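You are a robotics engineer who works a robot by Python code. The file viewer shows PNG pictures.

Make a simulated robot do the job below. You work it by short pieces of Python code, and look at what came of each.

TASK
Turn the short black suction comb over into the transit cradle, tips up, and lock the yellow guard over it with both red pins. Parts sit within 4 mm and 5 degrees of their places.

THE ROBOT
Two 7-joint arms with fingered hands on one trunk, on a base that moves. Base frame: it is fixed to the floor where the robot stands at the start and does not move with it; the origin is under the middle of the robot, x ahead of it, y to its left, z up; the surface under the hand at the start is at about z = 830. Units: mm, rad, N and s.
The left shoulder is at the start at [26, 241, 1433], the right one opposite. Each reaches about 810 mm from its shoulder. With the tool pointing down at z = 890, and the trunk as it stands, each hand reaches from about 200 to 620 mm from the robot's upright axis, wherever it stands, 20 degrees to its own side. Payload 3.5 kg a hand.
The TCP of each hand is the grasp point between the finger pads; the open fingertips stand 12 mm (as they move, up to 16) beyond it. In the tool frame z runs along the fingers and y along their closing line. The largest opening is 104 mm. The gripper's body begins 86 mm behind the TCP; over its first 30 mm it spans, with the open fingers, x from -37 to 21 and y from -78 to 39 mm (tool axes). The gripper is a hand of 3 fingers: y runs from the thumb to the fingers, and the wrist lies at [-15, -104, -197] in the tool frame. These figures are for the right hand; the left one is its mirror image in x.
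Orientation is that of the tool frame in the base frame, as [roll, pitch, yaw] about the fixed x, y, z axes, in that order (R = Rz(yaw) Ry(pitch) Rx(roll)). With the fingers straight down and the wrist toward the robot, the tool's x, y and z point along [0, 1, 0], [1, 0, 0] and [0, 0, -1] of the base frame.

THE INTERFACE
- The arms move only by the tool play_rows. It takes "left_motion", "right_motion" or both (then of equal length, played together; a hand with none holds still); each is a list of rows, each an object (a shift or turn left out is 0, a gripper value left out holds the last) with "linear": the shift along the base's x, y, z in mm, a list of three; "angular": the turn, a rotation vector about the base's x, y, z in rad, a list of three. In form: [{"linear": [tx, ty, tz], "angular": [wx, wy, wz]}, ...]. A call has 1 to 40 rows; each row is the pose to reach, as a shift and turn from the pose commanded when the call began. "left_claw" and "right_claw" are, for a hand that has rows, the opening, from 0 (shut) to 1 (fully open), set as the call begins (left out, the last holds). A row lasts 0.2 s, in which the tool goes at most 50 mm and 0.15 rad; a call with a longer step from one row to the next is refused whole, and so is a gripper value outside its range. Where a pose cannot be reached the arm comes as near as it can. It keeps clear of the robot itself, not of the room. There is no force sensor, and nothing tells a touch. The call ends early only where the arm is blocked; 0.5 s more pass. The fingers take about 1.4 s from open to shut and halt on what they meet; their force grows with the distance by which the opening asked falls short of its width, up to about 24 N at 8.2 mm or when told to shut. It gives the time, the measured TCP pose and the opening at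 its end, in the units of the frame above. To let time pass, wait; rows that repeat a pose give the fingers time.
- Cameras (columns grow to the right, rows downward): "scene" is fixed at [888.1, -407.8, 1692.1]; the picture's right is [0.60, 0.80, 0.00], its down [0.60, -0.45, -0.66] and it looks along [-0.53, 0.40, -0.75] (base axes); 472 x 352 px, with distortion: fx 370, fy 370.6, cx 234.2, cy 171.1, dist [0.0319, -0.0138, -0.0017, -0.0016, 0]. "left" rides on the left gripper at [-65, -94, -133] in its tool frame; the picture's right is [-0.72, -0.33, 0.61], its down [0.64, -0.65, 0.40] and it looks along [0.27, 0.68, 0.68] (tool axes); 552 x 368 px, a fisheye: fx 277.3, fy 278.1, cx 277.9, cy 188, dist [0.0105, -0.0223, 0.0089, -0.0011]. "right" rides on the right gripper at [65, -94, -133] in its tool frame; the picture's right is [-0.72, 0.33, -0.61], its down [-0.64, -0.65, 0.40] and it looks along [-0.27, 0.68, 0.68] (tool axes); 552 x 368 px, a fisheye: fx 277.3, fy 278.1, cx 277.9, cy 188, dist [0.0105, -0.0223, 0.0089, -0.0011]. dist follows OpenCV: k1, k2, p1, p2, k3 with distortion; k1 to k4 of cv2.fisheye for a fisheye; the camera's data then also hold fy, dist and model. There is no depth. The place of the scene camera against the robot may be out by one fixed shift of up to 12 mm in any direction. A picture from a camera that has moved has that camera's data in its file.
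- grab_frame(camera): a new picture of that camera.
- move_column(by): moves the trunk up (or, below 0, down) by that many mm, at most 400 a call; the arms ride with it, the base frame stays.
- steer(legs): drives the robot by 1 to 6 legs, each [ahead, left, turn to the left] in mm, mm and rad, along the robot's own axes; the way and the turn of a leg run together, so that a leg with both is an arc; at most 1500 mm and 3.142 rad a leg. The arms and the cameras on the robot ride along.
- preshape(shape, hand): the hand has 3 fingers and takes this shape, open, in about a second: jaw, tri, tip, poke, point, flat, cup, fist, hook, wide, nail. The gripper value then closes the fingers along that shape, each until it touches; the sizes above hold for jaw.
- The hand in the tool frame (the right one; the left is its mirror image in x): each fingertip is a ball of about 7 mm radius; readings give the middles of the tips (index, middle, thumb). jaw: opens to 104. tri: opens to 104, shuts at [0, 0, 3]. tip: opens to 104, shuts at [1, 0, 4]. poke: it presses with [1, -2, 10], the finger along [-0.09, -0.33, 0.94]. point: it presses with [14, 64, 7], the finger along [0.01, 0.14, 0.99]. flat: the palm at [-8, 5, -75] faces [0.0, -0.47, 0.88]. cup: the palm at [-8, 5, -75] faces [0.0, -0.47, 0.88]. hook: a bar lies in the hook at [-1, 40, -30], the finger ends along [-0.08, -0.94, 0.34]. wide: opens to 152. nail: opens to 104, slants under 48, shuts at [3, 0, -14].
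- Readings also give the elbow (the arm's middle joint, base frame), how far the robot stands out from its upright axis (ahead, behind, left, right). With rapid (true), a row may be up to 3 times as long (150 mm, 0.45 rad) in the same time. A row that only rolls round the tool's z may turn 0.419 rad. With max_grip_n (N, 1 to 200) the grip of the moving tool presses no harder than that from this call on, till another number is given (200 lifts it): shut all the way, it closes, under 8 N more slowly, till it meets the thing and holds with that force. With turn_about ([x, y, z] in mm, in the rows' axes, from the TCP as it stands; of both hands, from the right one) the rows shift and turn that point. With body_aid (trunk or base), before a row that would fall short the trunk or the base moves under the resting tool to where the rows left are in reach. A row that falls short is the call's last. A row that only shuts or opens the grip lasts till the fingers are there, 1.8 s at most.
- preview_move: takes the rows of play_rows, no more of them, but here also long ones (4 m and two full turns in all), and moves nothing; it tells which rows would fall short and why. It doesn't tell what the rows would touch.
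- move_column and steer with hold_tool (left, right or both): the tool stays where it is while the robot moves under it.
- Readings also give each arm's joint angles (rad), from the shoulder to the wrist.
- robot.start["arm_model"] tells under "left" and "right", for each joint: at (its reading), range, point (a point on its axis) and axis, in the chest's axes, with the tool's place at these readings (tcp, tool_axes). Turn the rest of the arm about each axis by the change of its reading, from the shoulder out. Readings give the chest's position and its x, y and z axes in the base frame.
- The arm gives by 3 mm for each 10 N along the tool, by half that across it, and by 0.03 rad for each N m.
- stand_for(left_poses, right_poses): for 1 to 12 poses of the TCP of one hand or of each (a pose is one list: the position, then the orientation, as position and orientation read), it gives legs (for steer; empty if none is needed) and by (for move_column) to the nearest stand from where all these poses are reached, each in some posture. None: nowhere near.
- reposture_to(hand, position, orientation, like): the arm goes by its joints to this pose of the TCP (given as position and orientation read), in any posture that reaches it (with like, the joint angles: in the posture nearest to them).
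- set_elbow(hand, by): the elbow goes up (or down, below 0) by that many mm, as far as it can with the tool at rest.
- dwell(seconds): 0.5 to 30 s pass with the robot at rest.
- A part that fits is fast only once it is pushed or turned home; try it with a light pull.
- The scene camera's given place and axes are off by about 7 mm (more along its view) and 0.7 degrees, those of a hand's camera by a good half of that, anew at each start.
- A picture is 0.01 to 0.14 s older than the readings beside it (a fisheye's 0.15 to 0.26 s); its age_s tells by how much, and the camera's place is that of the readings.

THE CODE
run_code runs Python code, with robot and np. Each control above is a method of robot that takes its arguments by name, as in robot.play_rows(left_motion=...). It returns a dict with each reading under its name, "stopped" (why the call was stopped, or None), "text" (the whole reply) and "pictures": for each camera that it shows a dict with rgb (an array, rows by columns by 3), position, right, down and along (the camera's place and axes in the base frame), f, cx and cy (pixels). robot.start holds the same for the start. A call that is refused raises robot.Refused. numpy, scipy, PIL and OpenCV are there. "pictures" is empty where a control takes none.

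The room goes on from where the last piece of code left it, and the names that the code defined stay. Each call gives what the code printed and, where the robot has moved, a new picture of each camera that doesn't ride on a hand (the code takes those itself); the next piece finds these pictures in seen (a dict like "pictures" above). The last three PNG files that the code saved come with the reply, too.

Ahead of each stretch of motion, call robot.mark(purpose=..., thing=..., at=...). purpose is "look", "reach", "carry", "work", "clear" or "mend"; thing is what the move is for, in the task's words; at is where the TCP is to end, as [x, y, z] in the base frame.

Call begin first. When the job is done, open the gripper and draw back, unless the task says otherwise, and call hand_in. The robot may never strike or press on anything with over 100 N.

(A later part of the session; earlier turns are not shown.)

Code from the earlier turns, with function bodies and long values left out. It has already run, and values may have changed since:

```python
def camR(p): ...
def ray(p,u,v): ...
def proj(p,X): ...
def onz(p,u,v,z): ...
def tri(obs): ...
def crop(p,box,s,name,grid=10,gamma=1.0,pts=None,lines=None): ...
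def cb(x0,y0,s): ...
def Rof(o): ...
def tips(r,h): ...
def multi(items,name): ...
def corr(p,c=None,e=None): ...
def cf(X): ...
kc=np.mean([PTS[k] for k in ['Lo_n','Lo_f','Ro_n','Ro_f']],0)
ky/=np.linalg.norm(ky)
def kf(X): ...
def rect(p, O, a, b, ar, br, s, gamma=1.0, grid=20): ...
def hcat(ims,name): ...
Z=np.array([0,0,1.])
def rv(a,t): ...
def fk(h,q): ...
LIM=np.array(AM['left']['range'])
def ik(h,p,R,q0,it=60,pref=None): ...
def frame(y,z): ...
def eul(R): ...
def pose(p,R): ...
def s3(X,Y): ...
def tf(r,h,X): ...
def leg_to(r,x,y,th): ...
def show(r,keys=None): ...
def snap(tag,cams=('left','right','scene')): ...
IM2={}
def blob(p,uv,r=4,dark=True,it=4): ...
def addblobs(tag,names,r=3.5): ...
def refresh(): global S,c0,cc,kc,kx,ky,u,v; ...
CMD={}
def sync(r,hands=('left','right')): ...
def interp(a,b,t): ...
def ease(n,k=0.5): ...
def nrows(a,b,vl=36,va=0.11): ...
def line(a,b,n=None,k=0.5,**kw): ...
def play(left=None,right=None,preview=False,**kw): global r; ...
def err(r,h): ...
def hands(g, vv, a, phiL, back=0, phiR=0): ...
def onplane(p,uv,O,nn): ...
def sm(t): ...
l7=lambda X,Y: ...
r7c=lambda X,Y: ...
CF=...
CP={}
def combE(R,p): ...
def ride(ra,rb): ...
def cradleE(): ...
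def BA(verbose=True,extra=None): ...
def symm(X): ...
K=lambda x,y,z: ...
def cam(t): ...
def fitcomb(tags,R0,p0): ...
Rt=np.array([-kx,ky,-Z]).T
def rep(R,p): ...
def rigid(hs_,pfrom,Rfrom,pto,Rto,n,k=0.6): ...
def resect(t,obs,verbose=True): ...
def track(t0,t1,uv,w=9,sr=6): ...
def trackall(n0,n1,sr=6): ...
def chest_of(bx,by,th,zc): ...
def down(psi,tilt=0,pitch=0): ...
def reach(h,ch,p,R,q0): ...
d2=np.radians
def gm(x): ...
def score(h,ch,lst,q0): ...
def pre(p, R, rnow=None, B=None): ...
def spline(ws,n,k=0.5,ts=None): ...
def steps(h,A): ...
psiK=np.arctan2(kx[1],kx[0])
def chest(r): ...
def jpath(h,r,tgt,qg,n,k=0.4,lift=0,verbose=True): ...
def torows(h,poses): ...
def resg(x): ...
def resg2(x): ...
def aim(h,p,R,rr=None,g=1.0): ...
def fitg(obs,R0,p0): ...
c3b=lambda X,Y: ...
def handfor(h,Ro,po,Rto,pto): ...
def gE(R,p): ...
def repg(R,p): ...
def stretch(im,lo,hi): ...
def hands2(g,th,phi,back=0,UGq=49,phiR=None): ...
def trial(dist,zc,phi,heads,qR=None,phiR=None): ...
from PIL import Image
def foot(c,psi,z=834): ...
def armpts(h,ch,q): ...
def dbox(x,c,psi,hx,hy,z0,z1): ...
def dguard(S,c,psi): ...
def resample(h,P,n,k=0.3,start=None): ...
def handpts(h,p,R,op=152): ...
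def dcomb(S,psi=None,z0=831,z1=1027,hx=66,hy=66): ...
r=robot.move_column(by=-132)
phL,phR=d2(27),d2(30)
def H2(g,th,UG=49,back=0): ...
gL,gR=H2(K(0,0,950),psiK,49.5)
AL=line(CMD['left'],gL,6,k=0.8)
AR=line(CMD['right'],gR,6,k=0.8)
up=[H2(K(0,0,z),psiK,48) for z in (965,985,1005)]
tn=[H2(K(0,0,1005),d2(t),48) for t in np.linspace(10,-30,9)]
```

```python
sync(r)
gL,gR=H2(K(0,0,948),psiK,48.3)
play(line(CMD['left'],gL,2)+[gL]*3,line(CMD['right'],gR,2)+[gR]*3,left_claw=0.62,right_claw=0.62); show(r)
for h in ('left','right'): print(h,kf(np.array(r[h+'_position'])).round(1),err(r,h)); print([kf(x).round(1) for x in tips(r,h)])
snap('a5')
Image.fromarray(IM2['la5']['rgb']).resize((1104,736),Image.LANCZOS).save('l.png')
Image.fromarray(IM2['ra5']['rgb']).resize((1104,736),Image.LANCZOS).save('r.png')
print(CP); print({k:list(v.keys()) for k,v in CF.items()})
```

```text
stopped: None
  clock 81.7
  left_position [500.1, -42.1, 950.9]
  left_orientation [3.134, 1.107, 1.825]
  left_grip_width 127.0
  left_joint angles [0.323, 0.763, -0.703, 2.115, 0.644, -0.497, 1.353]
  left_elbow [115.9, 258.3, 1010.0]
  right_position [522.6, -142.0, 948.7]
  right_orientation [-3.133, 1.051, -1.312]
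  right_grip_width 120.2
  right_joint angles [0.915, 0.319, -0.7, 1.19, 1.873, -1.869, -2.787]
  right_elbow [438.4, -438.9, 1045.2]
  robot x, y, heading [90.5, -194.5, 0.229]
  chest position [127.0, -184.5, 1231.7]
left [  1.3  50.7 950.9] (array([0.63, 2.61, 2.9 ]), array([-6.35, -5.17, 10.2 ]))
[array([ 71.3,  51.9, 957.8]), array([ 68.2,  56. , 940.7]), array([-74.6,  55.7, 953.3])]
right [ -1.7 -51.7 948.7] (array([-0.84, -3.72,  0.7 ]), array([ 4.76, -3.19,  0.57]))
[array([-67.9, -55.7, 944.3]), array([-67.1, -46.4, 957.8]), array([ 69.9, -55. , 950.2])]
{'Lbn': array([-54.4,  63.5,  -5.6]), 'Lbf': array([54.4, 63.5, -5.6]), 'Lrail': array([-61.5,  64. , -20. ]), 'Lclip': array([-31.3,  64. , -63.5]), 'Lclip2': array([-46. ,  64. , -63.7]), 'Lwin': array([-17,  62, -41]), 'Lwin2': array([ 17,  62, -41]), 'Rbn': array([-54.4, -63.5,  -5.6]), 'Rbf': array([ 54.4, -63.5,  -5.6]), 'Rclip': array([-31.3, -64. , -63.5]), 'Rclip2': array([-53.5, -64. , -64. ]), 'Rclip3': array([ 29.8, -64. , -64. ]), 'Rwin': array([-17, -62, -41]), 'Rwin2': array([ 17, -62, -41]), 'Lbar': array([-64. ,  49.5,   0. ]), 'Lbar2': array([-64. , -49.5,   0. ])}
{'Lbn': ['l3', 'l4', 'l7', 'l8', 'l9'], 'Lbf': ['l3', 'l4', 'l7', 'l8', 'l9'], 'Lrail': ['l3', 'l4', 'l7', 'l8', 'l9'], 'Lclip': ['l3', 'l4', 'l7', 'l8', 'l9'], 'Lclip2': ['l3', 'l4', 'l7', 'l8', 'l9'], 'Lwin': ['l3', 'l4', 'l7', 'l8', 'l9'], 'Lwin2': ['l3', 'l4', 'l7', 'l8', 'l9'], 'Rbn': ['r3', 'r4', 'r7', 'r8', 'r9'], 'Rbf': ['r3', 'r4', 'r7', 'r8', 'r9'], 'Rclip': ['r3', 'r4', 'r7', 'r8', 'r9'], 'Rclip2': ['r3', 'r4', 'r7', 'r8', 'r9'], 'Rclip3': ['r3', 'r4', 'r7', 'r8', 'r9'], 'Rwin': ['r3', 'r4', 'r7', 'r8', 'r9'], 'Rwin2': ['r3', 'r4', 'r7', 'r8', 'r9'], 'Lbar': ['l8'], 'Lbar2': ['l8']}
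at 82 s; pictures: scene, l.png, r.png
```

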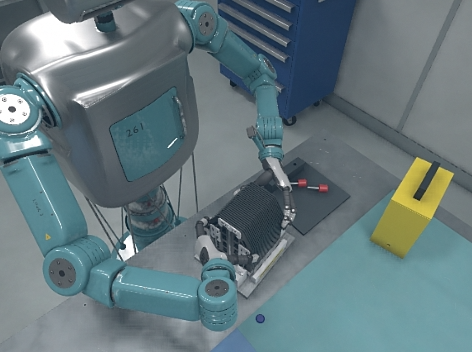

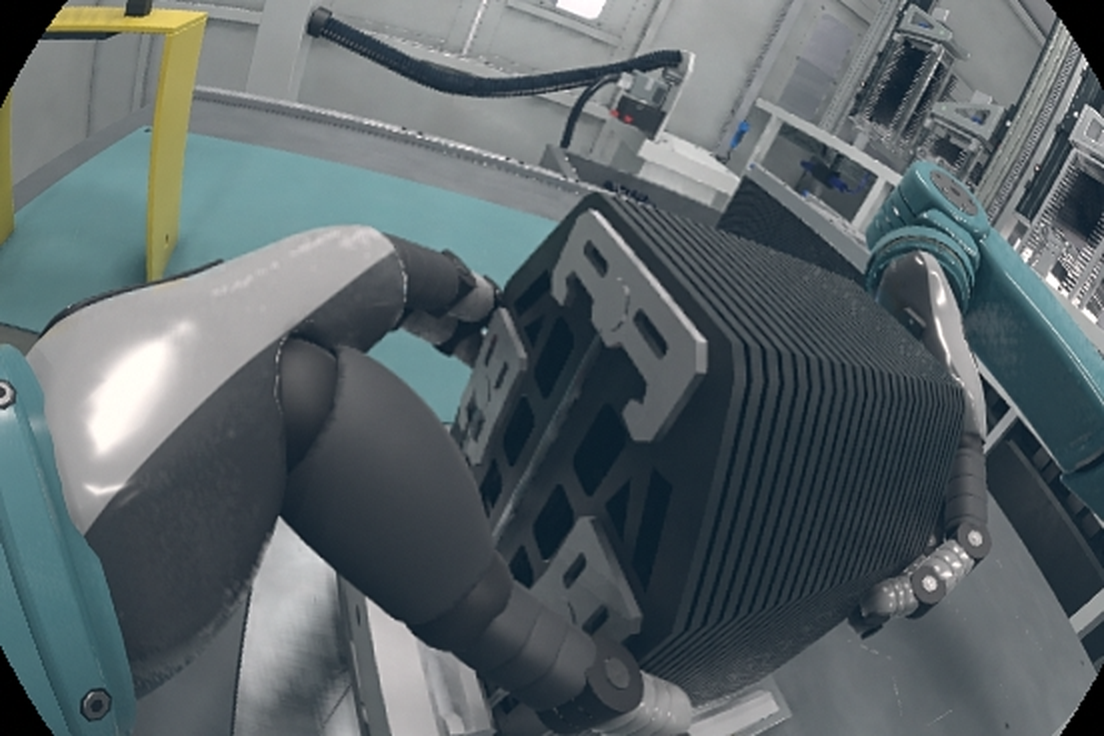

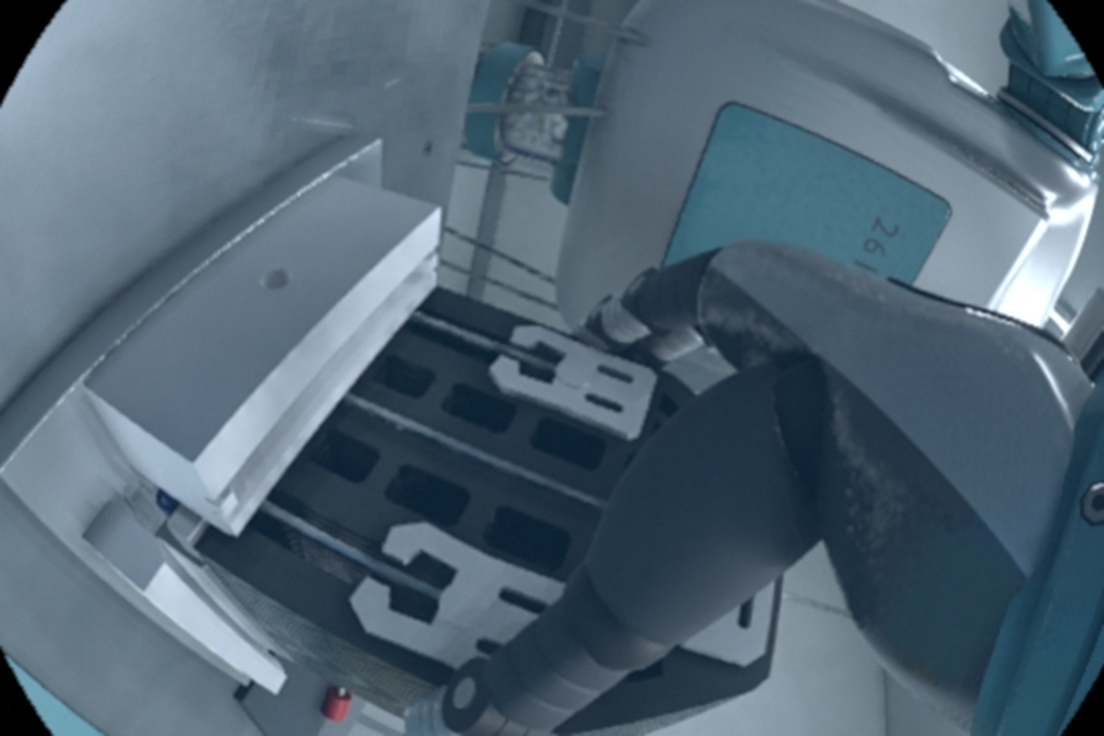

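```python
rr=robot.grab_frame(camera='left'); print(rr['text'][:1500])
print([k for k in rr.keys()])
snap('a6')
multi([(IM2['la6'],(190,100,290,200),7,dict(gamma=0.6)),(IM2['la6'],(260,268,380,368),7,dict(gamma=0.6))],'l.png')
multi([(IM2['ra6'],(270,110,370,210),7,dict(gamma=0.6)),(IM2['sa6'],(180,160,310,290),6,dict(gamma=0.6))],'r.png')
```

```text
taken
['stopped', 'text', 'taken', 'pictures']
at 82 s; pictures: l.png, r.png
```

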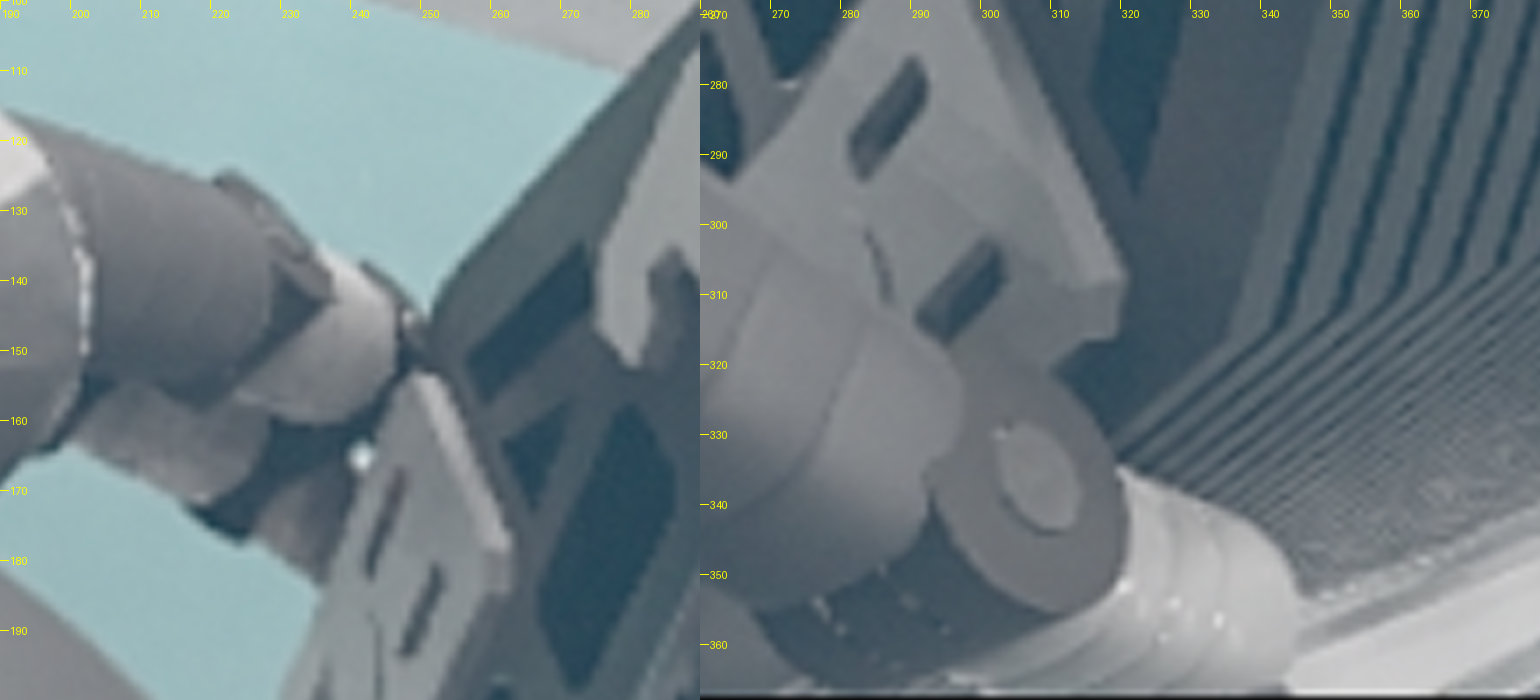

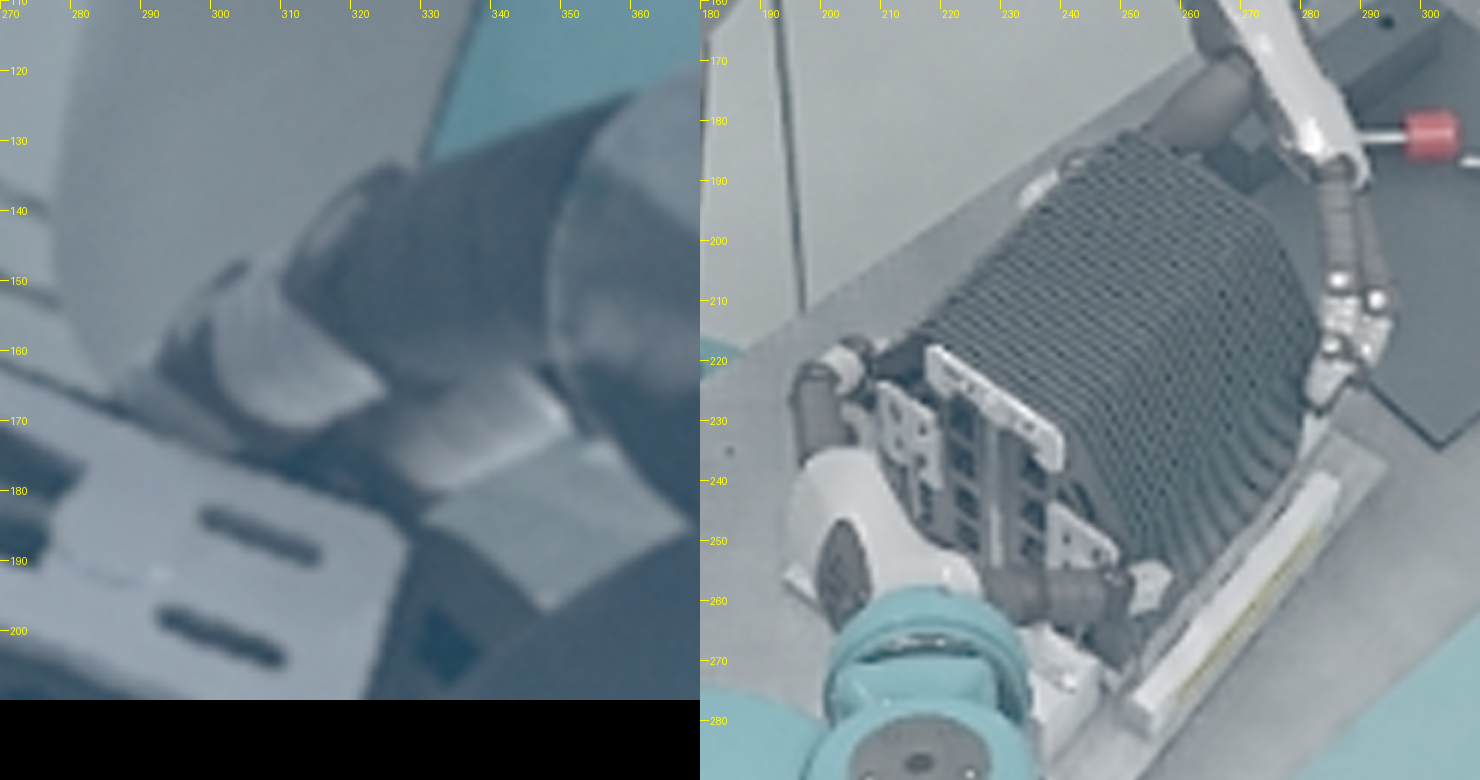

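```python
ra5=r
zs=948+ (1005-948)*np.array(ease(9,0.9))
P=[H2(K(0,0,z),psiK,47.5) for z in zs]
robot.mark(purpose="mend",thing="short black suction comb (quarter turn in the transit cradle)",at=[float(x) for x in H2(K(0,0,940),psiK-np.pi/2,47.5)[0][0].round()])
play([a for a,b in P],[b for a,b in P]); show(r)
for h in ('left','right'): print(h,kf(np.array(r[h+'_position'])).round(1),err(r,h)); print([kf(x).round(1) for x in tips(r,h)])
snap('a7')
for t0,t1,uvs in [('la6','la7',[(300,132),(336,172),(318,212),(288,283),(297,310),(250,186)]),('ra6','ra7',[(306,186),(301,201),(262,301),(200,270),(283,221),(214,248),(180,305)])]:
    for uv in uvs:
        q,s=track(t0,t1,uv,sr=10); print(t1,uv,None if q is None else np.round(np.array(q)-uv,2),round(s,2))
Image.fromarray(IM2['la7']['rgb']).resize((1104,736),Image.LANCZOS).save('l.png')
Image.fromarray(IM2['ra7']['rgb']).resize((1104,736),Image.LANCZOS).save('r.png')
```

```text
stopped: None
  clock 83.8
  left_position [498.8, -43.1, 1003.6]
  left_orientation [-3.136, 1.104, 1.833]
  left_grip_width 123.0
  left_joint angles [0.391, 0.782, -0.642, 2.243, 0.686, -0.661, 1.428]
  left_elbow [128.2, 266.7, 1018.9]
  right_position [520.9, -142.2, 1002.6]
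  right_orientation [3.14, 1.043, -1.313]
  right_grip_width 118.1
  right_joint angles [0.986, 0.36, -0.71, 1.302, 1.981, -1.864, -2.634]
  right_elbow [451.2, -451.9, 1061.3]
  robot x, y, heading [90.4, -194.5, 0.229]
  chest position [128.8, -185.2, 1231.0]
left [  -0.3   50.  1003.6] (array([-0.87,  2.38, -1.4 ]), array([-4.94,  1.32,  6.44]))
[array([  66.9,   50.7, 1008. ]), array([ 65.4,  56.1, 993.2]), array([ -70.1,   54. , 1004.1])]
right [  -3.4  -51.5 1002.6] (array([-2.34, -4.69, -2.4 ]), array([-4.26, -0.28,  8.4 ]))
[array([-68.4, -56.1, 996. ]), array([ -67.4,  -46.4, 1009.6]), array([  67.8,  -56.4, 1001.8])]
la7 (300, 132) [0.2  3.57] 0.93
la7 (336, 172) [-0.78  3.86] 0.98
la7 (318, 212) [-0.47  3.76] 0.97
la7 (288, 283) [-0.28  1.77] 0.97
la7 (297, 310) [ 2.92 -2.12] 0.81
la7 (250, 186) [0.1  2.47] 0.85
ra7 (306, 186) [-4.52 -1.14] 0.98
ra7 (301, 201) [-4.5  -1.33] 0.97
ra7 (262, 301) [-7.83 -2.96] 0.99
ra7 (200, 270) [-5.88 -2.58] 0.97
ra7 (283, 221) [-6.91 -2.02] 0.95
ra7 (214, 248) None 0
ra7 (180, 305) [-6.57 -3.39] 0.99
at 84 s; pictures: scene, l.png, r.png
```

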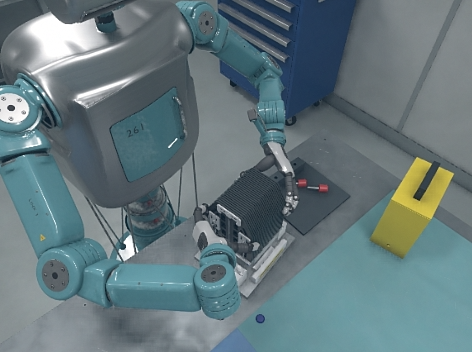

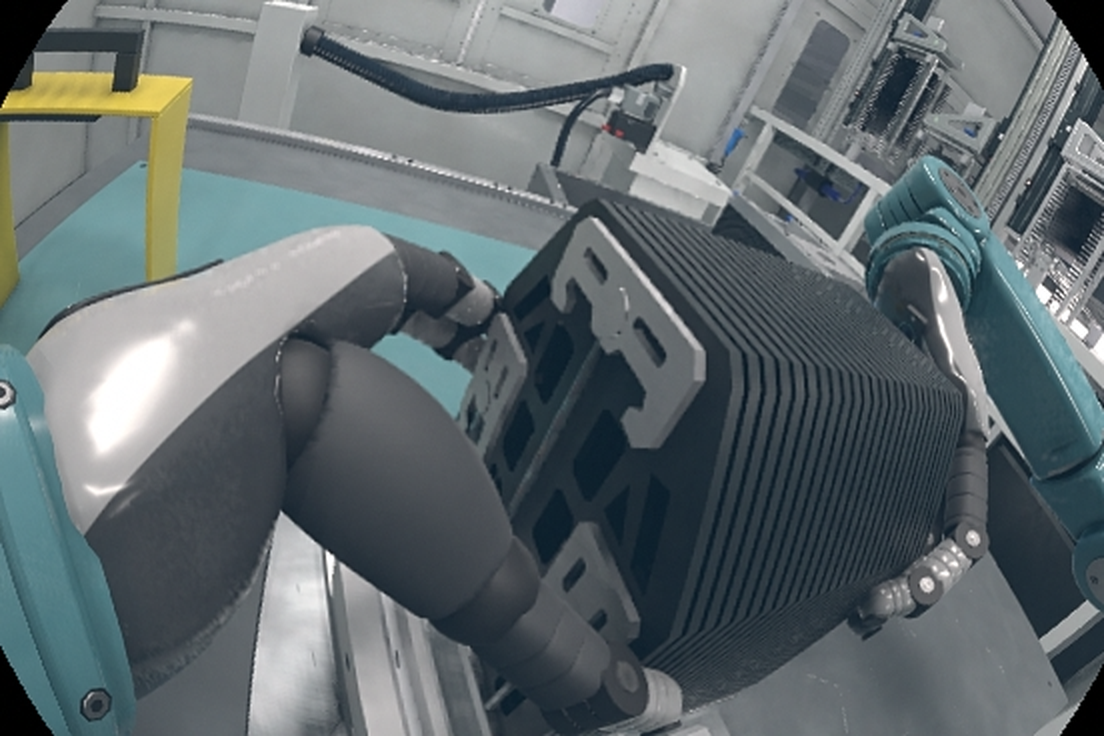

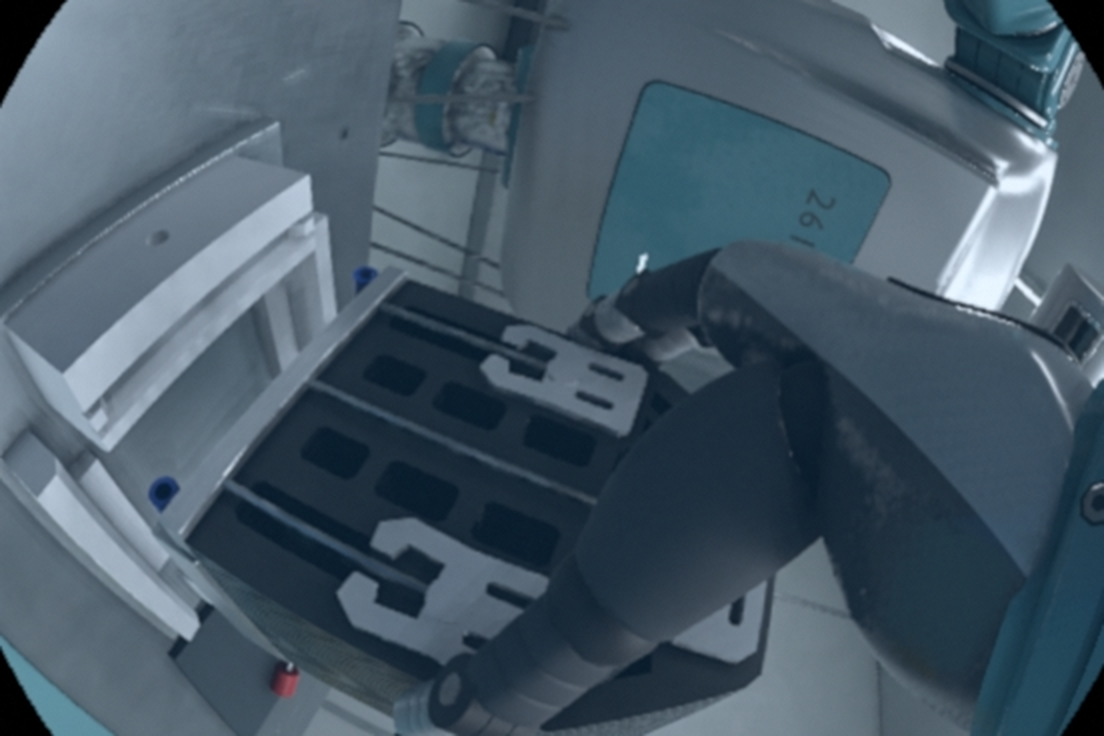

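```python
th1=psiK-d2(65)
ths=psiK+(th1-psiK)*np.array(ease(24,0.8))
P=[H2(K(0,0,1005),t,47.5) for t in ths]
TL,TR=[a for a,b in P],[b for a,b in P]
print(steps('left',TL),steps('right',TR))
Pd=[H2(K(0,0,z),th1,47.5) for z in (985,965,945,935)]+[H2(K(0,0,935),th1,47.5,back=b) for b in (15,30)]
o=play(TL+[a for a,b in Pd],TR+[b for a,b in Pd],preview=True)
x0,y0,t0=r['robot x, y, heading']
b1=kc[:2]+rv(Z,-d2(25))[:2,:2]@(np.array([x0,y0])-kc[:2]); print(b1,t0-d2(25),leg_to(r,*b1,t0-d2(25)))
print({k:r[k] for k in r if 'stand' in k or 'extent' in k or 'out' in k})
```

```text
(np.float64(3.2618854968806965), np.float64(0.06868477395423962)) (np.float64(3.2618854968806517), np.float64(0.06868477395423965))
left hand would fall short: row 29, 30 (row 29: the arm is stretched; short by 8.0 mm and 0.0 rad; the last pose is in reach with the trunk moved by -100.0 mm; with body_aid the robot looks for a place from which the rows are in reach)
left fingertips at the last pose, as now bent (base frame): [[611.0, -96.0, 954.0], [614.0, -93.0, 938.0], [527.0, 12.0, 949.0]]
right fingertips at the last pose, as now bent (base frame): [[409.0, -92.0, 944.0], [416.0, -87.0, 958.0], [494.0, -198.0, 951.0]]
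[86.32 -6.9 ] -0.20733231299858237 [-2.066088730888568, 189.12712020585982, -0.4363323129985824]
{"left joints allow a turn about the tool's z of": [6.283, -2.094], "right joints allow a turn about the tool's z of": [2.618, -0.524], 'stands out': [601.0, 240.0, 515.0, 405.0]}
at 84 s; pictures: scene
```

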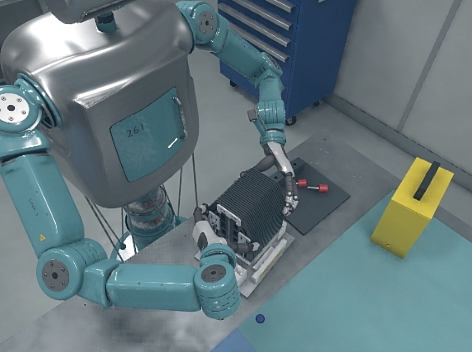

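```python
th1=psiK-d2(64)
ths=psiK+(th1-psiK)*np.array(ease(24,0.8))
P=[H2(K(0,0,1005),t,47.5) for t in ths]
TL,TR=[a for a,b in P],[b for a,b in P]
play(TL,TR); show(r)
def rel(r,th):
    Q=rv(Z,-th)
    for h in ('left','right'):
        print(h,(Q@(np.array(r[h+'_position'])-K(0,0,0))).round(1),'err',(Q@err(r,h)[0]).round(1),(Q@err(r,h)[1]).round(1),[(Q@(x-K(0,0,0))).round(1) for x in tips(r,h)])
rel(r,th1)
snap('a8')
LU=[(300,135.6),(335,176),(317.5,216),(288,285),(250,188)];RU=[(301.5,185),(296.5,200),(254,298),(194,267),(276,219),(173,302),(182,139),(82,246)]
for t0,t1,uvs in [('la7','la8',LU),('ra7','ra8',RU)]:
    for uv in uvs:
        q,s=track(t0,t1,uv,sr=10); print(t1,uv,None if q is None else np.round(np.array(q)-uv,2),round(s,2))
Image.fromarray(IM2['la8']['rgb']).resize((1104,736),Image.LANCZOS).save('l.png')
Image.fromarray(IM2['ra8']['rgb']).resize((1104,736),Image.LANCZOS).save('r.png')
Image.fromarray(IM2['sa8']['rgb']).resize((1416,1056),Image.LANCZOS).save('s.png')
```

```text
stopped: None
  clock 89.3
  left_position [550.4, -60.3, 1003.3]
  left_orientation [3.131, 1.111, 0.707]
  left_grip_width 121.4
  left_joint angles [1.155, 0.248, -0.894, 0.822, 2.063, -1.555, -0.291]
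  left_elbow [343.3, 163.3, 1097.5]
  right_position [469.4, -122.8, 1001.3]
  right_orientation [3.141, 1.033, -2.424]
  right_grip_width 117.0
  right_joint angles [0.405, 0.586, -0.648, 2.396, 0.934, -0.986, -1.367]
  right_elbow [329.6, -544.8, 989.7]
  robot x, y, heading [90.5, -194.5, 0.229]
  chest position [128.8, -185.2, 1231.2]
left [   1.5   49.9 1003.3] err [ 1.5  2.4 -1.7] [-11.4  -4.8  11.9] [array([  66.4,   51.3, 1007.4]), array([ 66.9,  55.7, 990.9]), array([ -69.8,   53.4, 1004.2])]
right [  -3.4  -52.3 1001.3] err [-3.4 -4.8 -3.7] [-14.2   0.2  13.5] [array([-68.2, -58.5, 993.3]), array([ -67.5,  -48.1, 1006.9]), array([ 68.3, -56.6, 999.9])]
la8 (300, 135.6) [3.07 4.79] 0.96
la8 (335, 176) [3.84 5.8 ] 0.88
la8 (317.5, 216) [2.83 4.83] 0.98
la8 (288, 285) [2.69 2.51] 0.92
la8 (250, 188) [1.31 3.48] 0.75
ra8 (301.5, 185) [-2.22 -0.72] 0.94
ra8 (296.5, 200) [-2.24 -0.74] 0.97
ra8 (254, 298) [-0.22  0.09] 0.99
ra8 (194, 267) [-1.28 -0.05] 0.97
ra8 (276, 219) [2.16 1.  ] 0.95
ra8 (173, 302) [-1.02  0.03] 1.0
ra8 (182, 139) [-0.82  0.2 ] 0.6
ra8 (82, 246) [0.   1.64] 0.93
at 89 s; pictures: scene, l.png, r.png, s.png
```

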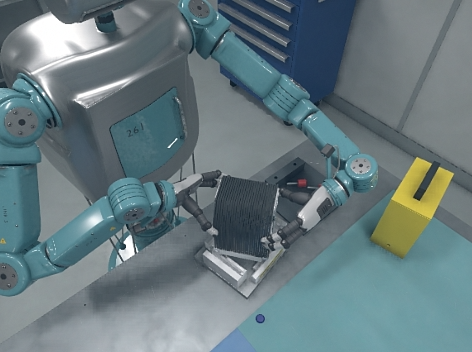

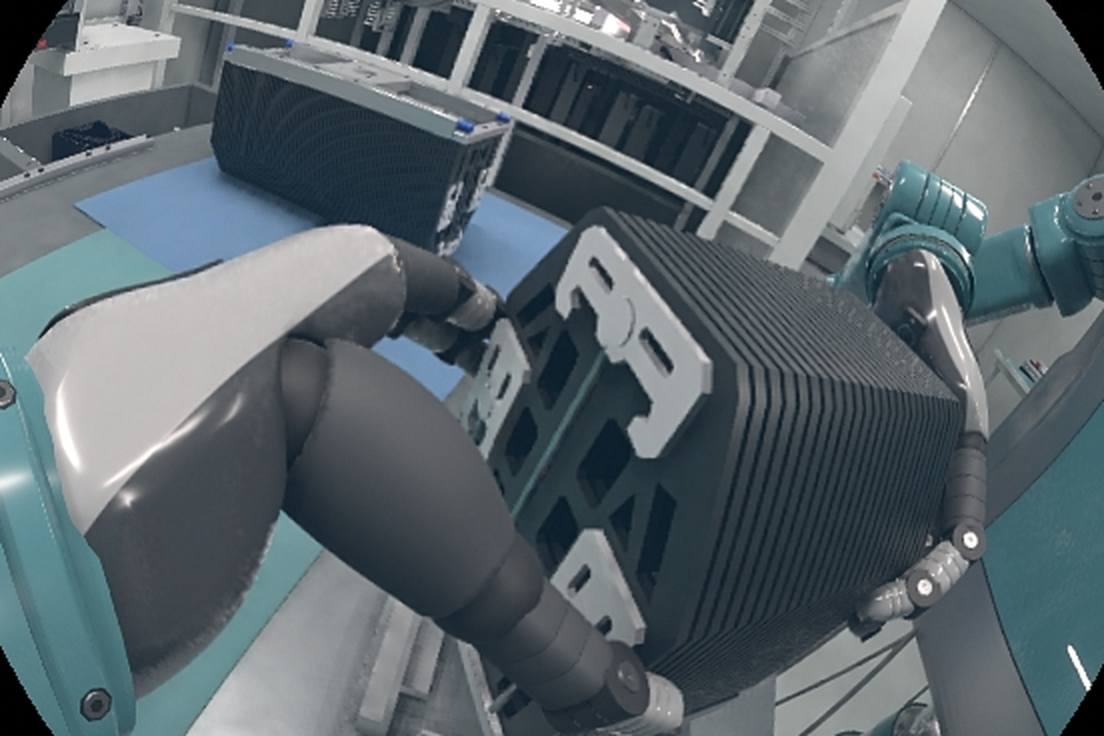

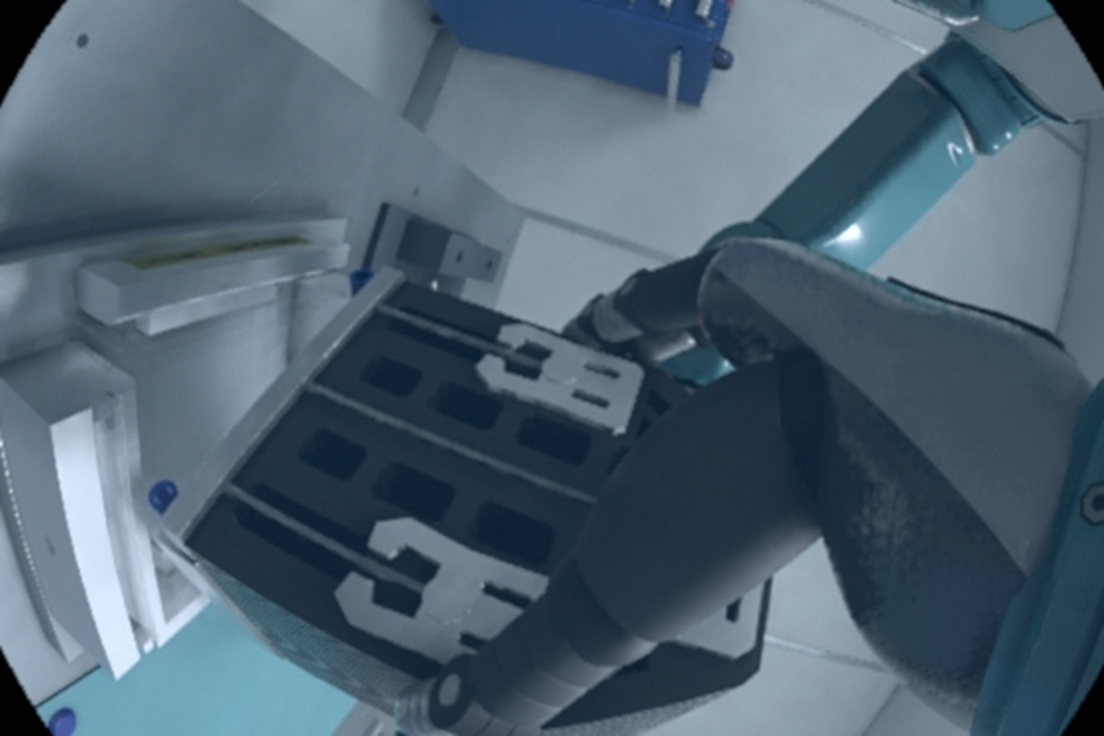

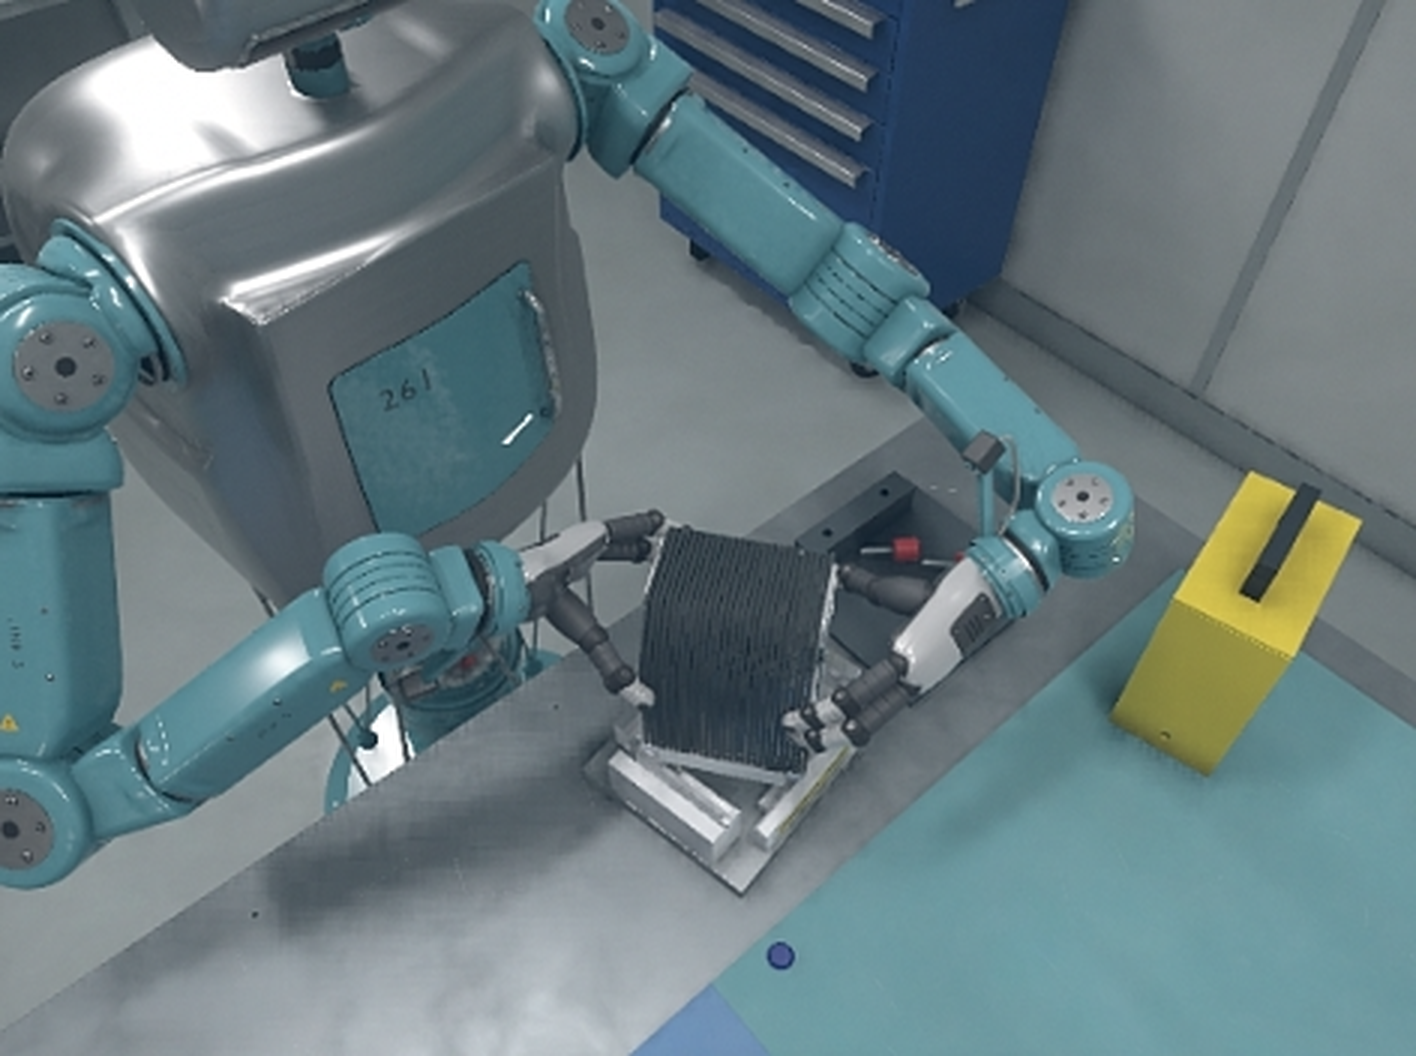

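```python
x0,y0,t0=r['robot x, y, heading']; dth=-d2(26)
b1=kc[:2]+rv(Z,dth)[:2,:2]@(np.array([x0,y0])-kc[:2]); leg=leg_to(r,*b1,t0+dth); print(b1,leg)
ra=r; r=robot.steer(legs=[leg]); ride(ra,r); show(r)
th2=psiK-np.pi/2
rel(r,th2)
snap('a9')
for t0_,t1,uvs in [('la8','la9',[(303,140),(339,182),(320,221),(291,287)]),('ra8','ra9',RU)]:
    for uv in uvs:
        q,s=track(t0_,t1,uv,sr=10); print(t1,uv,None if q is None else np.round(np.array(q)-uv,2),round(s,2))
Image.fromarray(IM2['la9']['rgb']).resize((1104,736),Image.LANCZOS).save('l.png')
Image.fromarray(IM2['ra9']['rgb']).resize((1104,736),Image.LANCZOS).save('r.png')
Image.fromarray(IM2['sa9']['rgb']).resize((1416,1056),Image.LANCZOS).save('s.png')
```

```text
[87.95  0.46] [-2.1590333832355504, 196.6480111114328, -0.4537856055185257]
stopped: None
  clock 91.3
  left_position [560.1, -85.5, 1003.0]
  left_orientation [3.135, 1.113, 0.263]
  left_grip_width 121.6
  left_joint angles [1.155, 0.25, -0.894, 0.824, 2.063, -1.555, -0.288]
  left_elbow [471.6, 207.6, 1093.5]
  right_position [459.9, -107.0, 1003.3]
  right_orientation [-3.138, 1.033, -2.867]
  right_grip_width 117.0
  right_joint angles [0.405, 0.585, -0.648, 2.398, 0.93, -0.99, -1.365]
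  right_elbow [154.1, -423.4, 985.6]
  robot x, y, heading [86.8, -2.0, -0.218]
  chest position [126.3, -13.7, 1232.8]
left [   6.3   48.6 1003. ] err [ 7.1  1.5 -2. ] [-13.4  -3.1  11.3] [array([  71.2,   50.5, 1007. ]), array([ 71.6,  54.8, 990.5]), array([ -64.9,   52.8, 1003.2])]
right [   2.2  -53.8 1003.3] err [ 2.4 -5.9 -1.7] [-14.2  -2.   13.9] [array([-62.5, -60.5, 995.2]), array([ -62. ,  -50. , 1008.8]), array([  73.9,  -57.6, 1002. ])]
la9 (303, 140) [-0.19  0.34] 0.98
la9 (339, 182) [0.07 0.57] 0.98
la9 (320, 221) [-0.33  0.29] 0.99
la9 (291, 287) [-0.23 -0.12] 0.98
ra9 (301.5, 185) [-0.54 -0.04] 0.98
ra9 (296.5, 200) [-0.6  0.1] 0.95
ra9 (254, 298) [-0.25  0.18] 0.99
ra9 (194, 267) [-0.14  0.1 ] 0.96
ra9 (276, 219) [-0.8  -0.02] 0.95
ra9 (173, 302) [-0.44  0.26] 0.99
ra9 (182, 139) [-1.46  3.67] 0.57
ra9 (82, 246) [-0.41 -0.41] 0.95
at 91 s; pictures: scene, l.png, r.png, s.png
```

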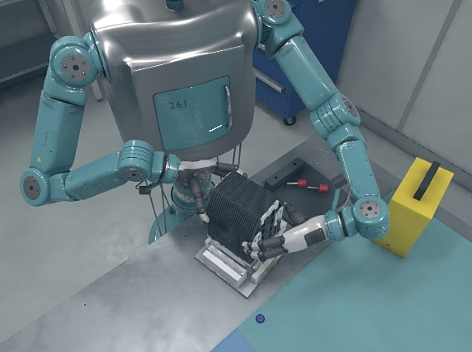

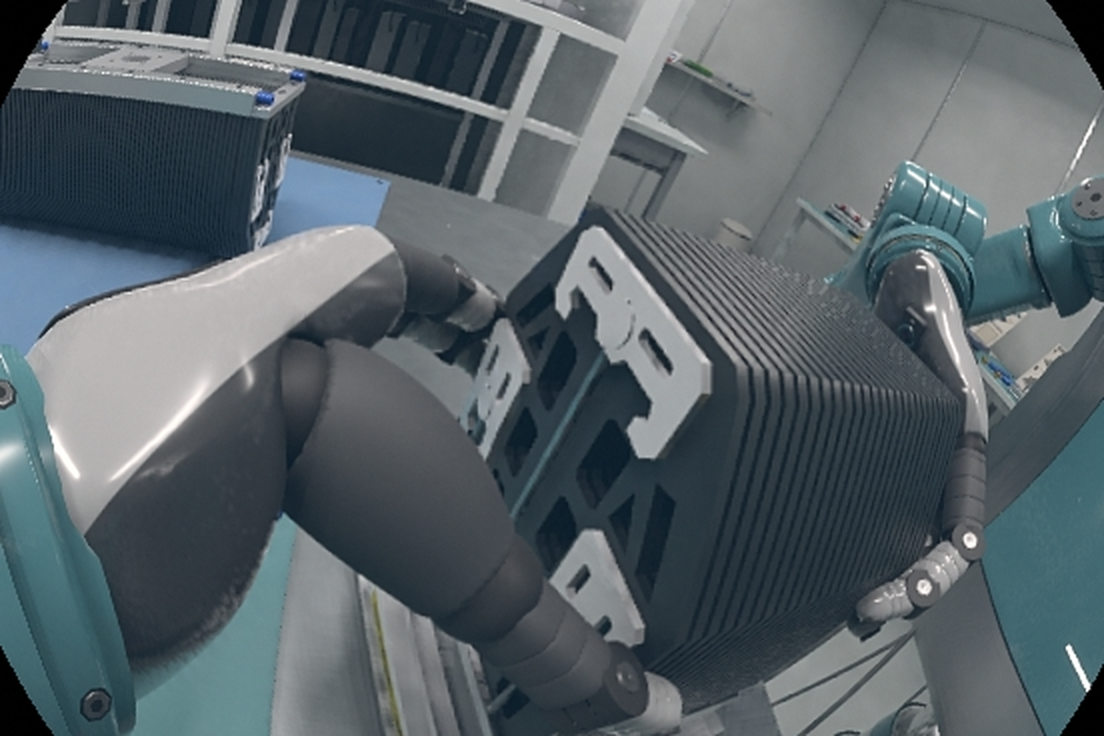

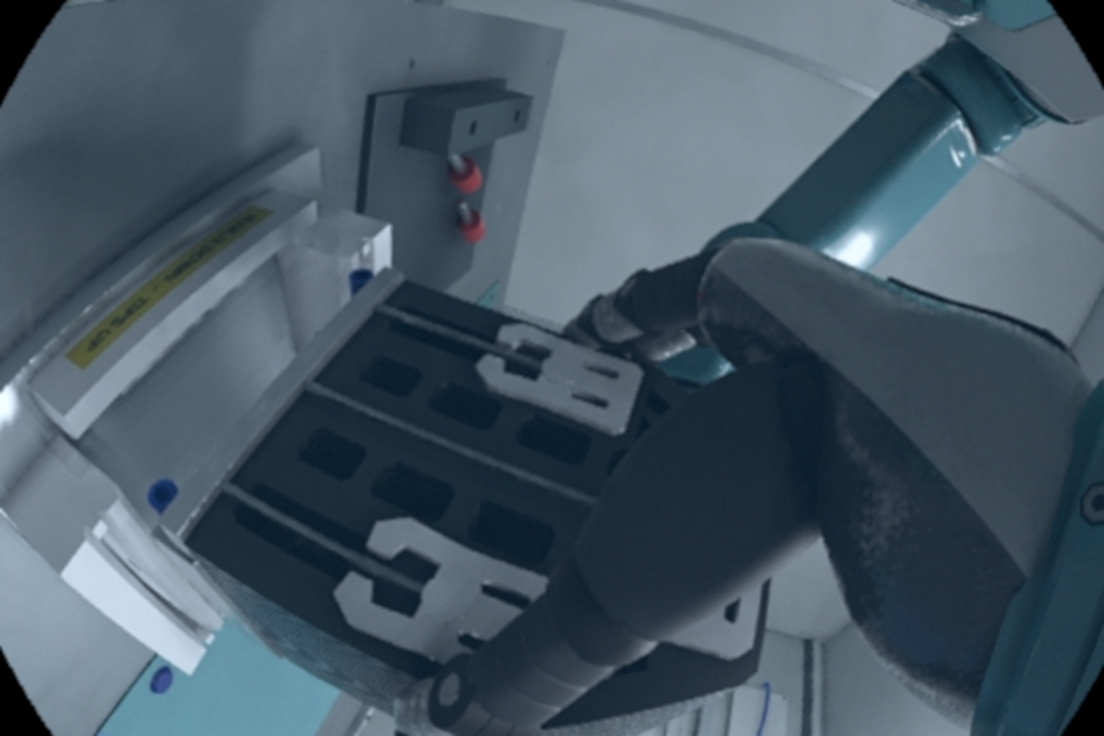

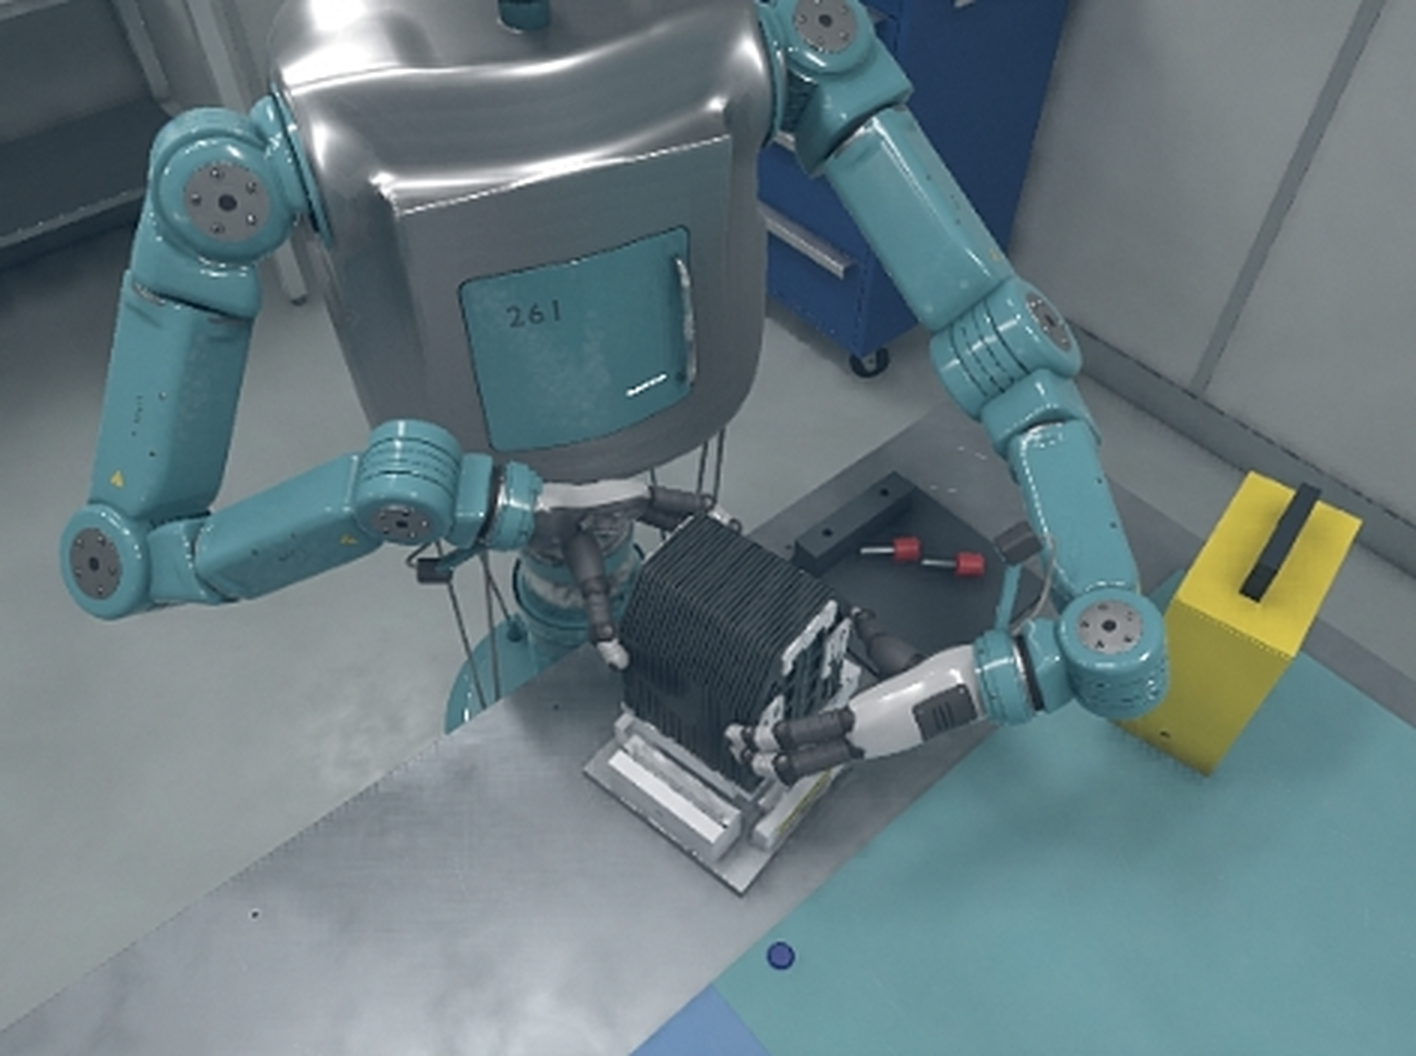

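```python
snap('b0')
def tcp_from_cam(t):
    p=IM2[t]; h=p['cam']; sx=1 if h=='right' else -1
    Cw=np.array([p['right'],p['down'],p['along']]).T
    Ct=np.array([[-0.72,0.33*sx,-0.61*sx],[-0.64*sx,-0.65,0.40],[-0.27*sx,0.68,0.68]]).T
    U,_,V=np.linalg.svd(Cw@Ct.T); R=U@V
    return np.array(p['position'])-R@np.array([65*sx,-94,-133.]),R
for t in ['la8','la9','lb0','ra8','ra9','rb0']: print(t,np.round(IM2[t]['position'],1),tcp_from_cam(t)[0].round(1))
Rn=rv(Z,-np.pi/2)@Rt
pc=K(-2,-4,905)
crop(cam('rb0'),(0,50,280,368),4.5,'r.png',gamma=0.7,lines=cradleE(),pts=[pc+Rn@CP[k] for k in CP if k[0]=='R'])
crop(IM2['rb0'],(0,50,280,368),4.5,'r2.png',gamma=0.7)
im=rect(cam('rb0'),K(-79.6,0,861),-ky,Z,(-70,70),(-16,16),8); im.save('lab.png')
```

```text
la8 [ 555.7   70.3 1120. ] [ 550.4  -60.5 1003.4]
la9 [ 621.9   29.4 1120.7] [ 560.4  -86.  1003.9]
lb0 [ 621.9   29.4 1120.7] [ 560.4  -86.  1003.9]
ra8 [ 421.6 -290.6 1014.5] [ 469.8 -122.5 1002.1]
ra9 [ 343.7 -238.8 1013.8] [ 460.5 -108.5 1001.7]
rb0 [ 343.7 -238.8 1013.8] [ 460.5 -108.5 1001.7]
at 91 s; pictures: r.png, r2.png, lab.png
```

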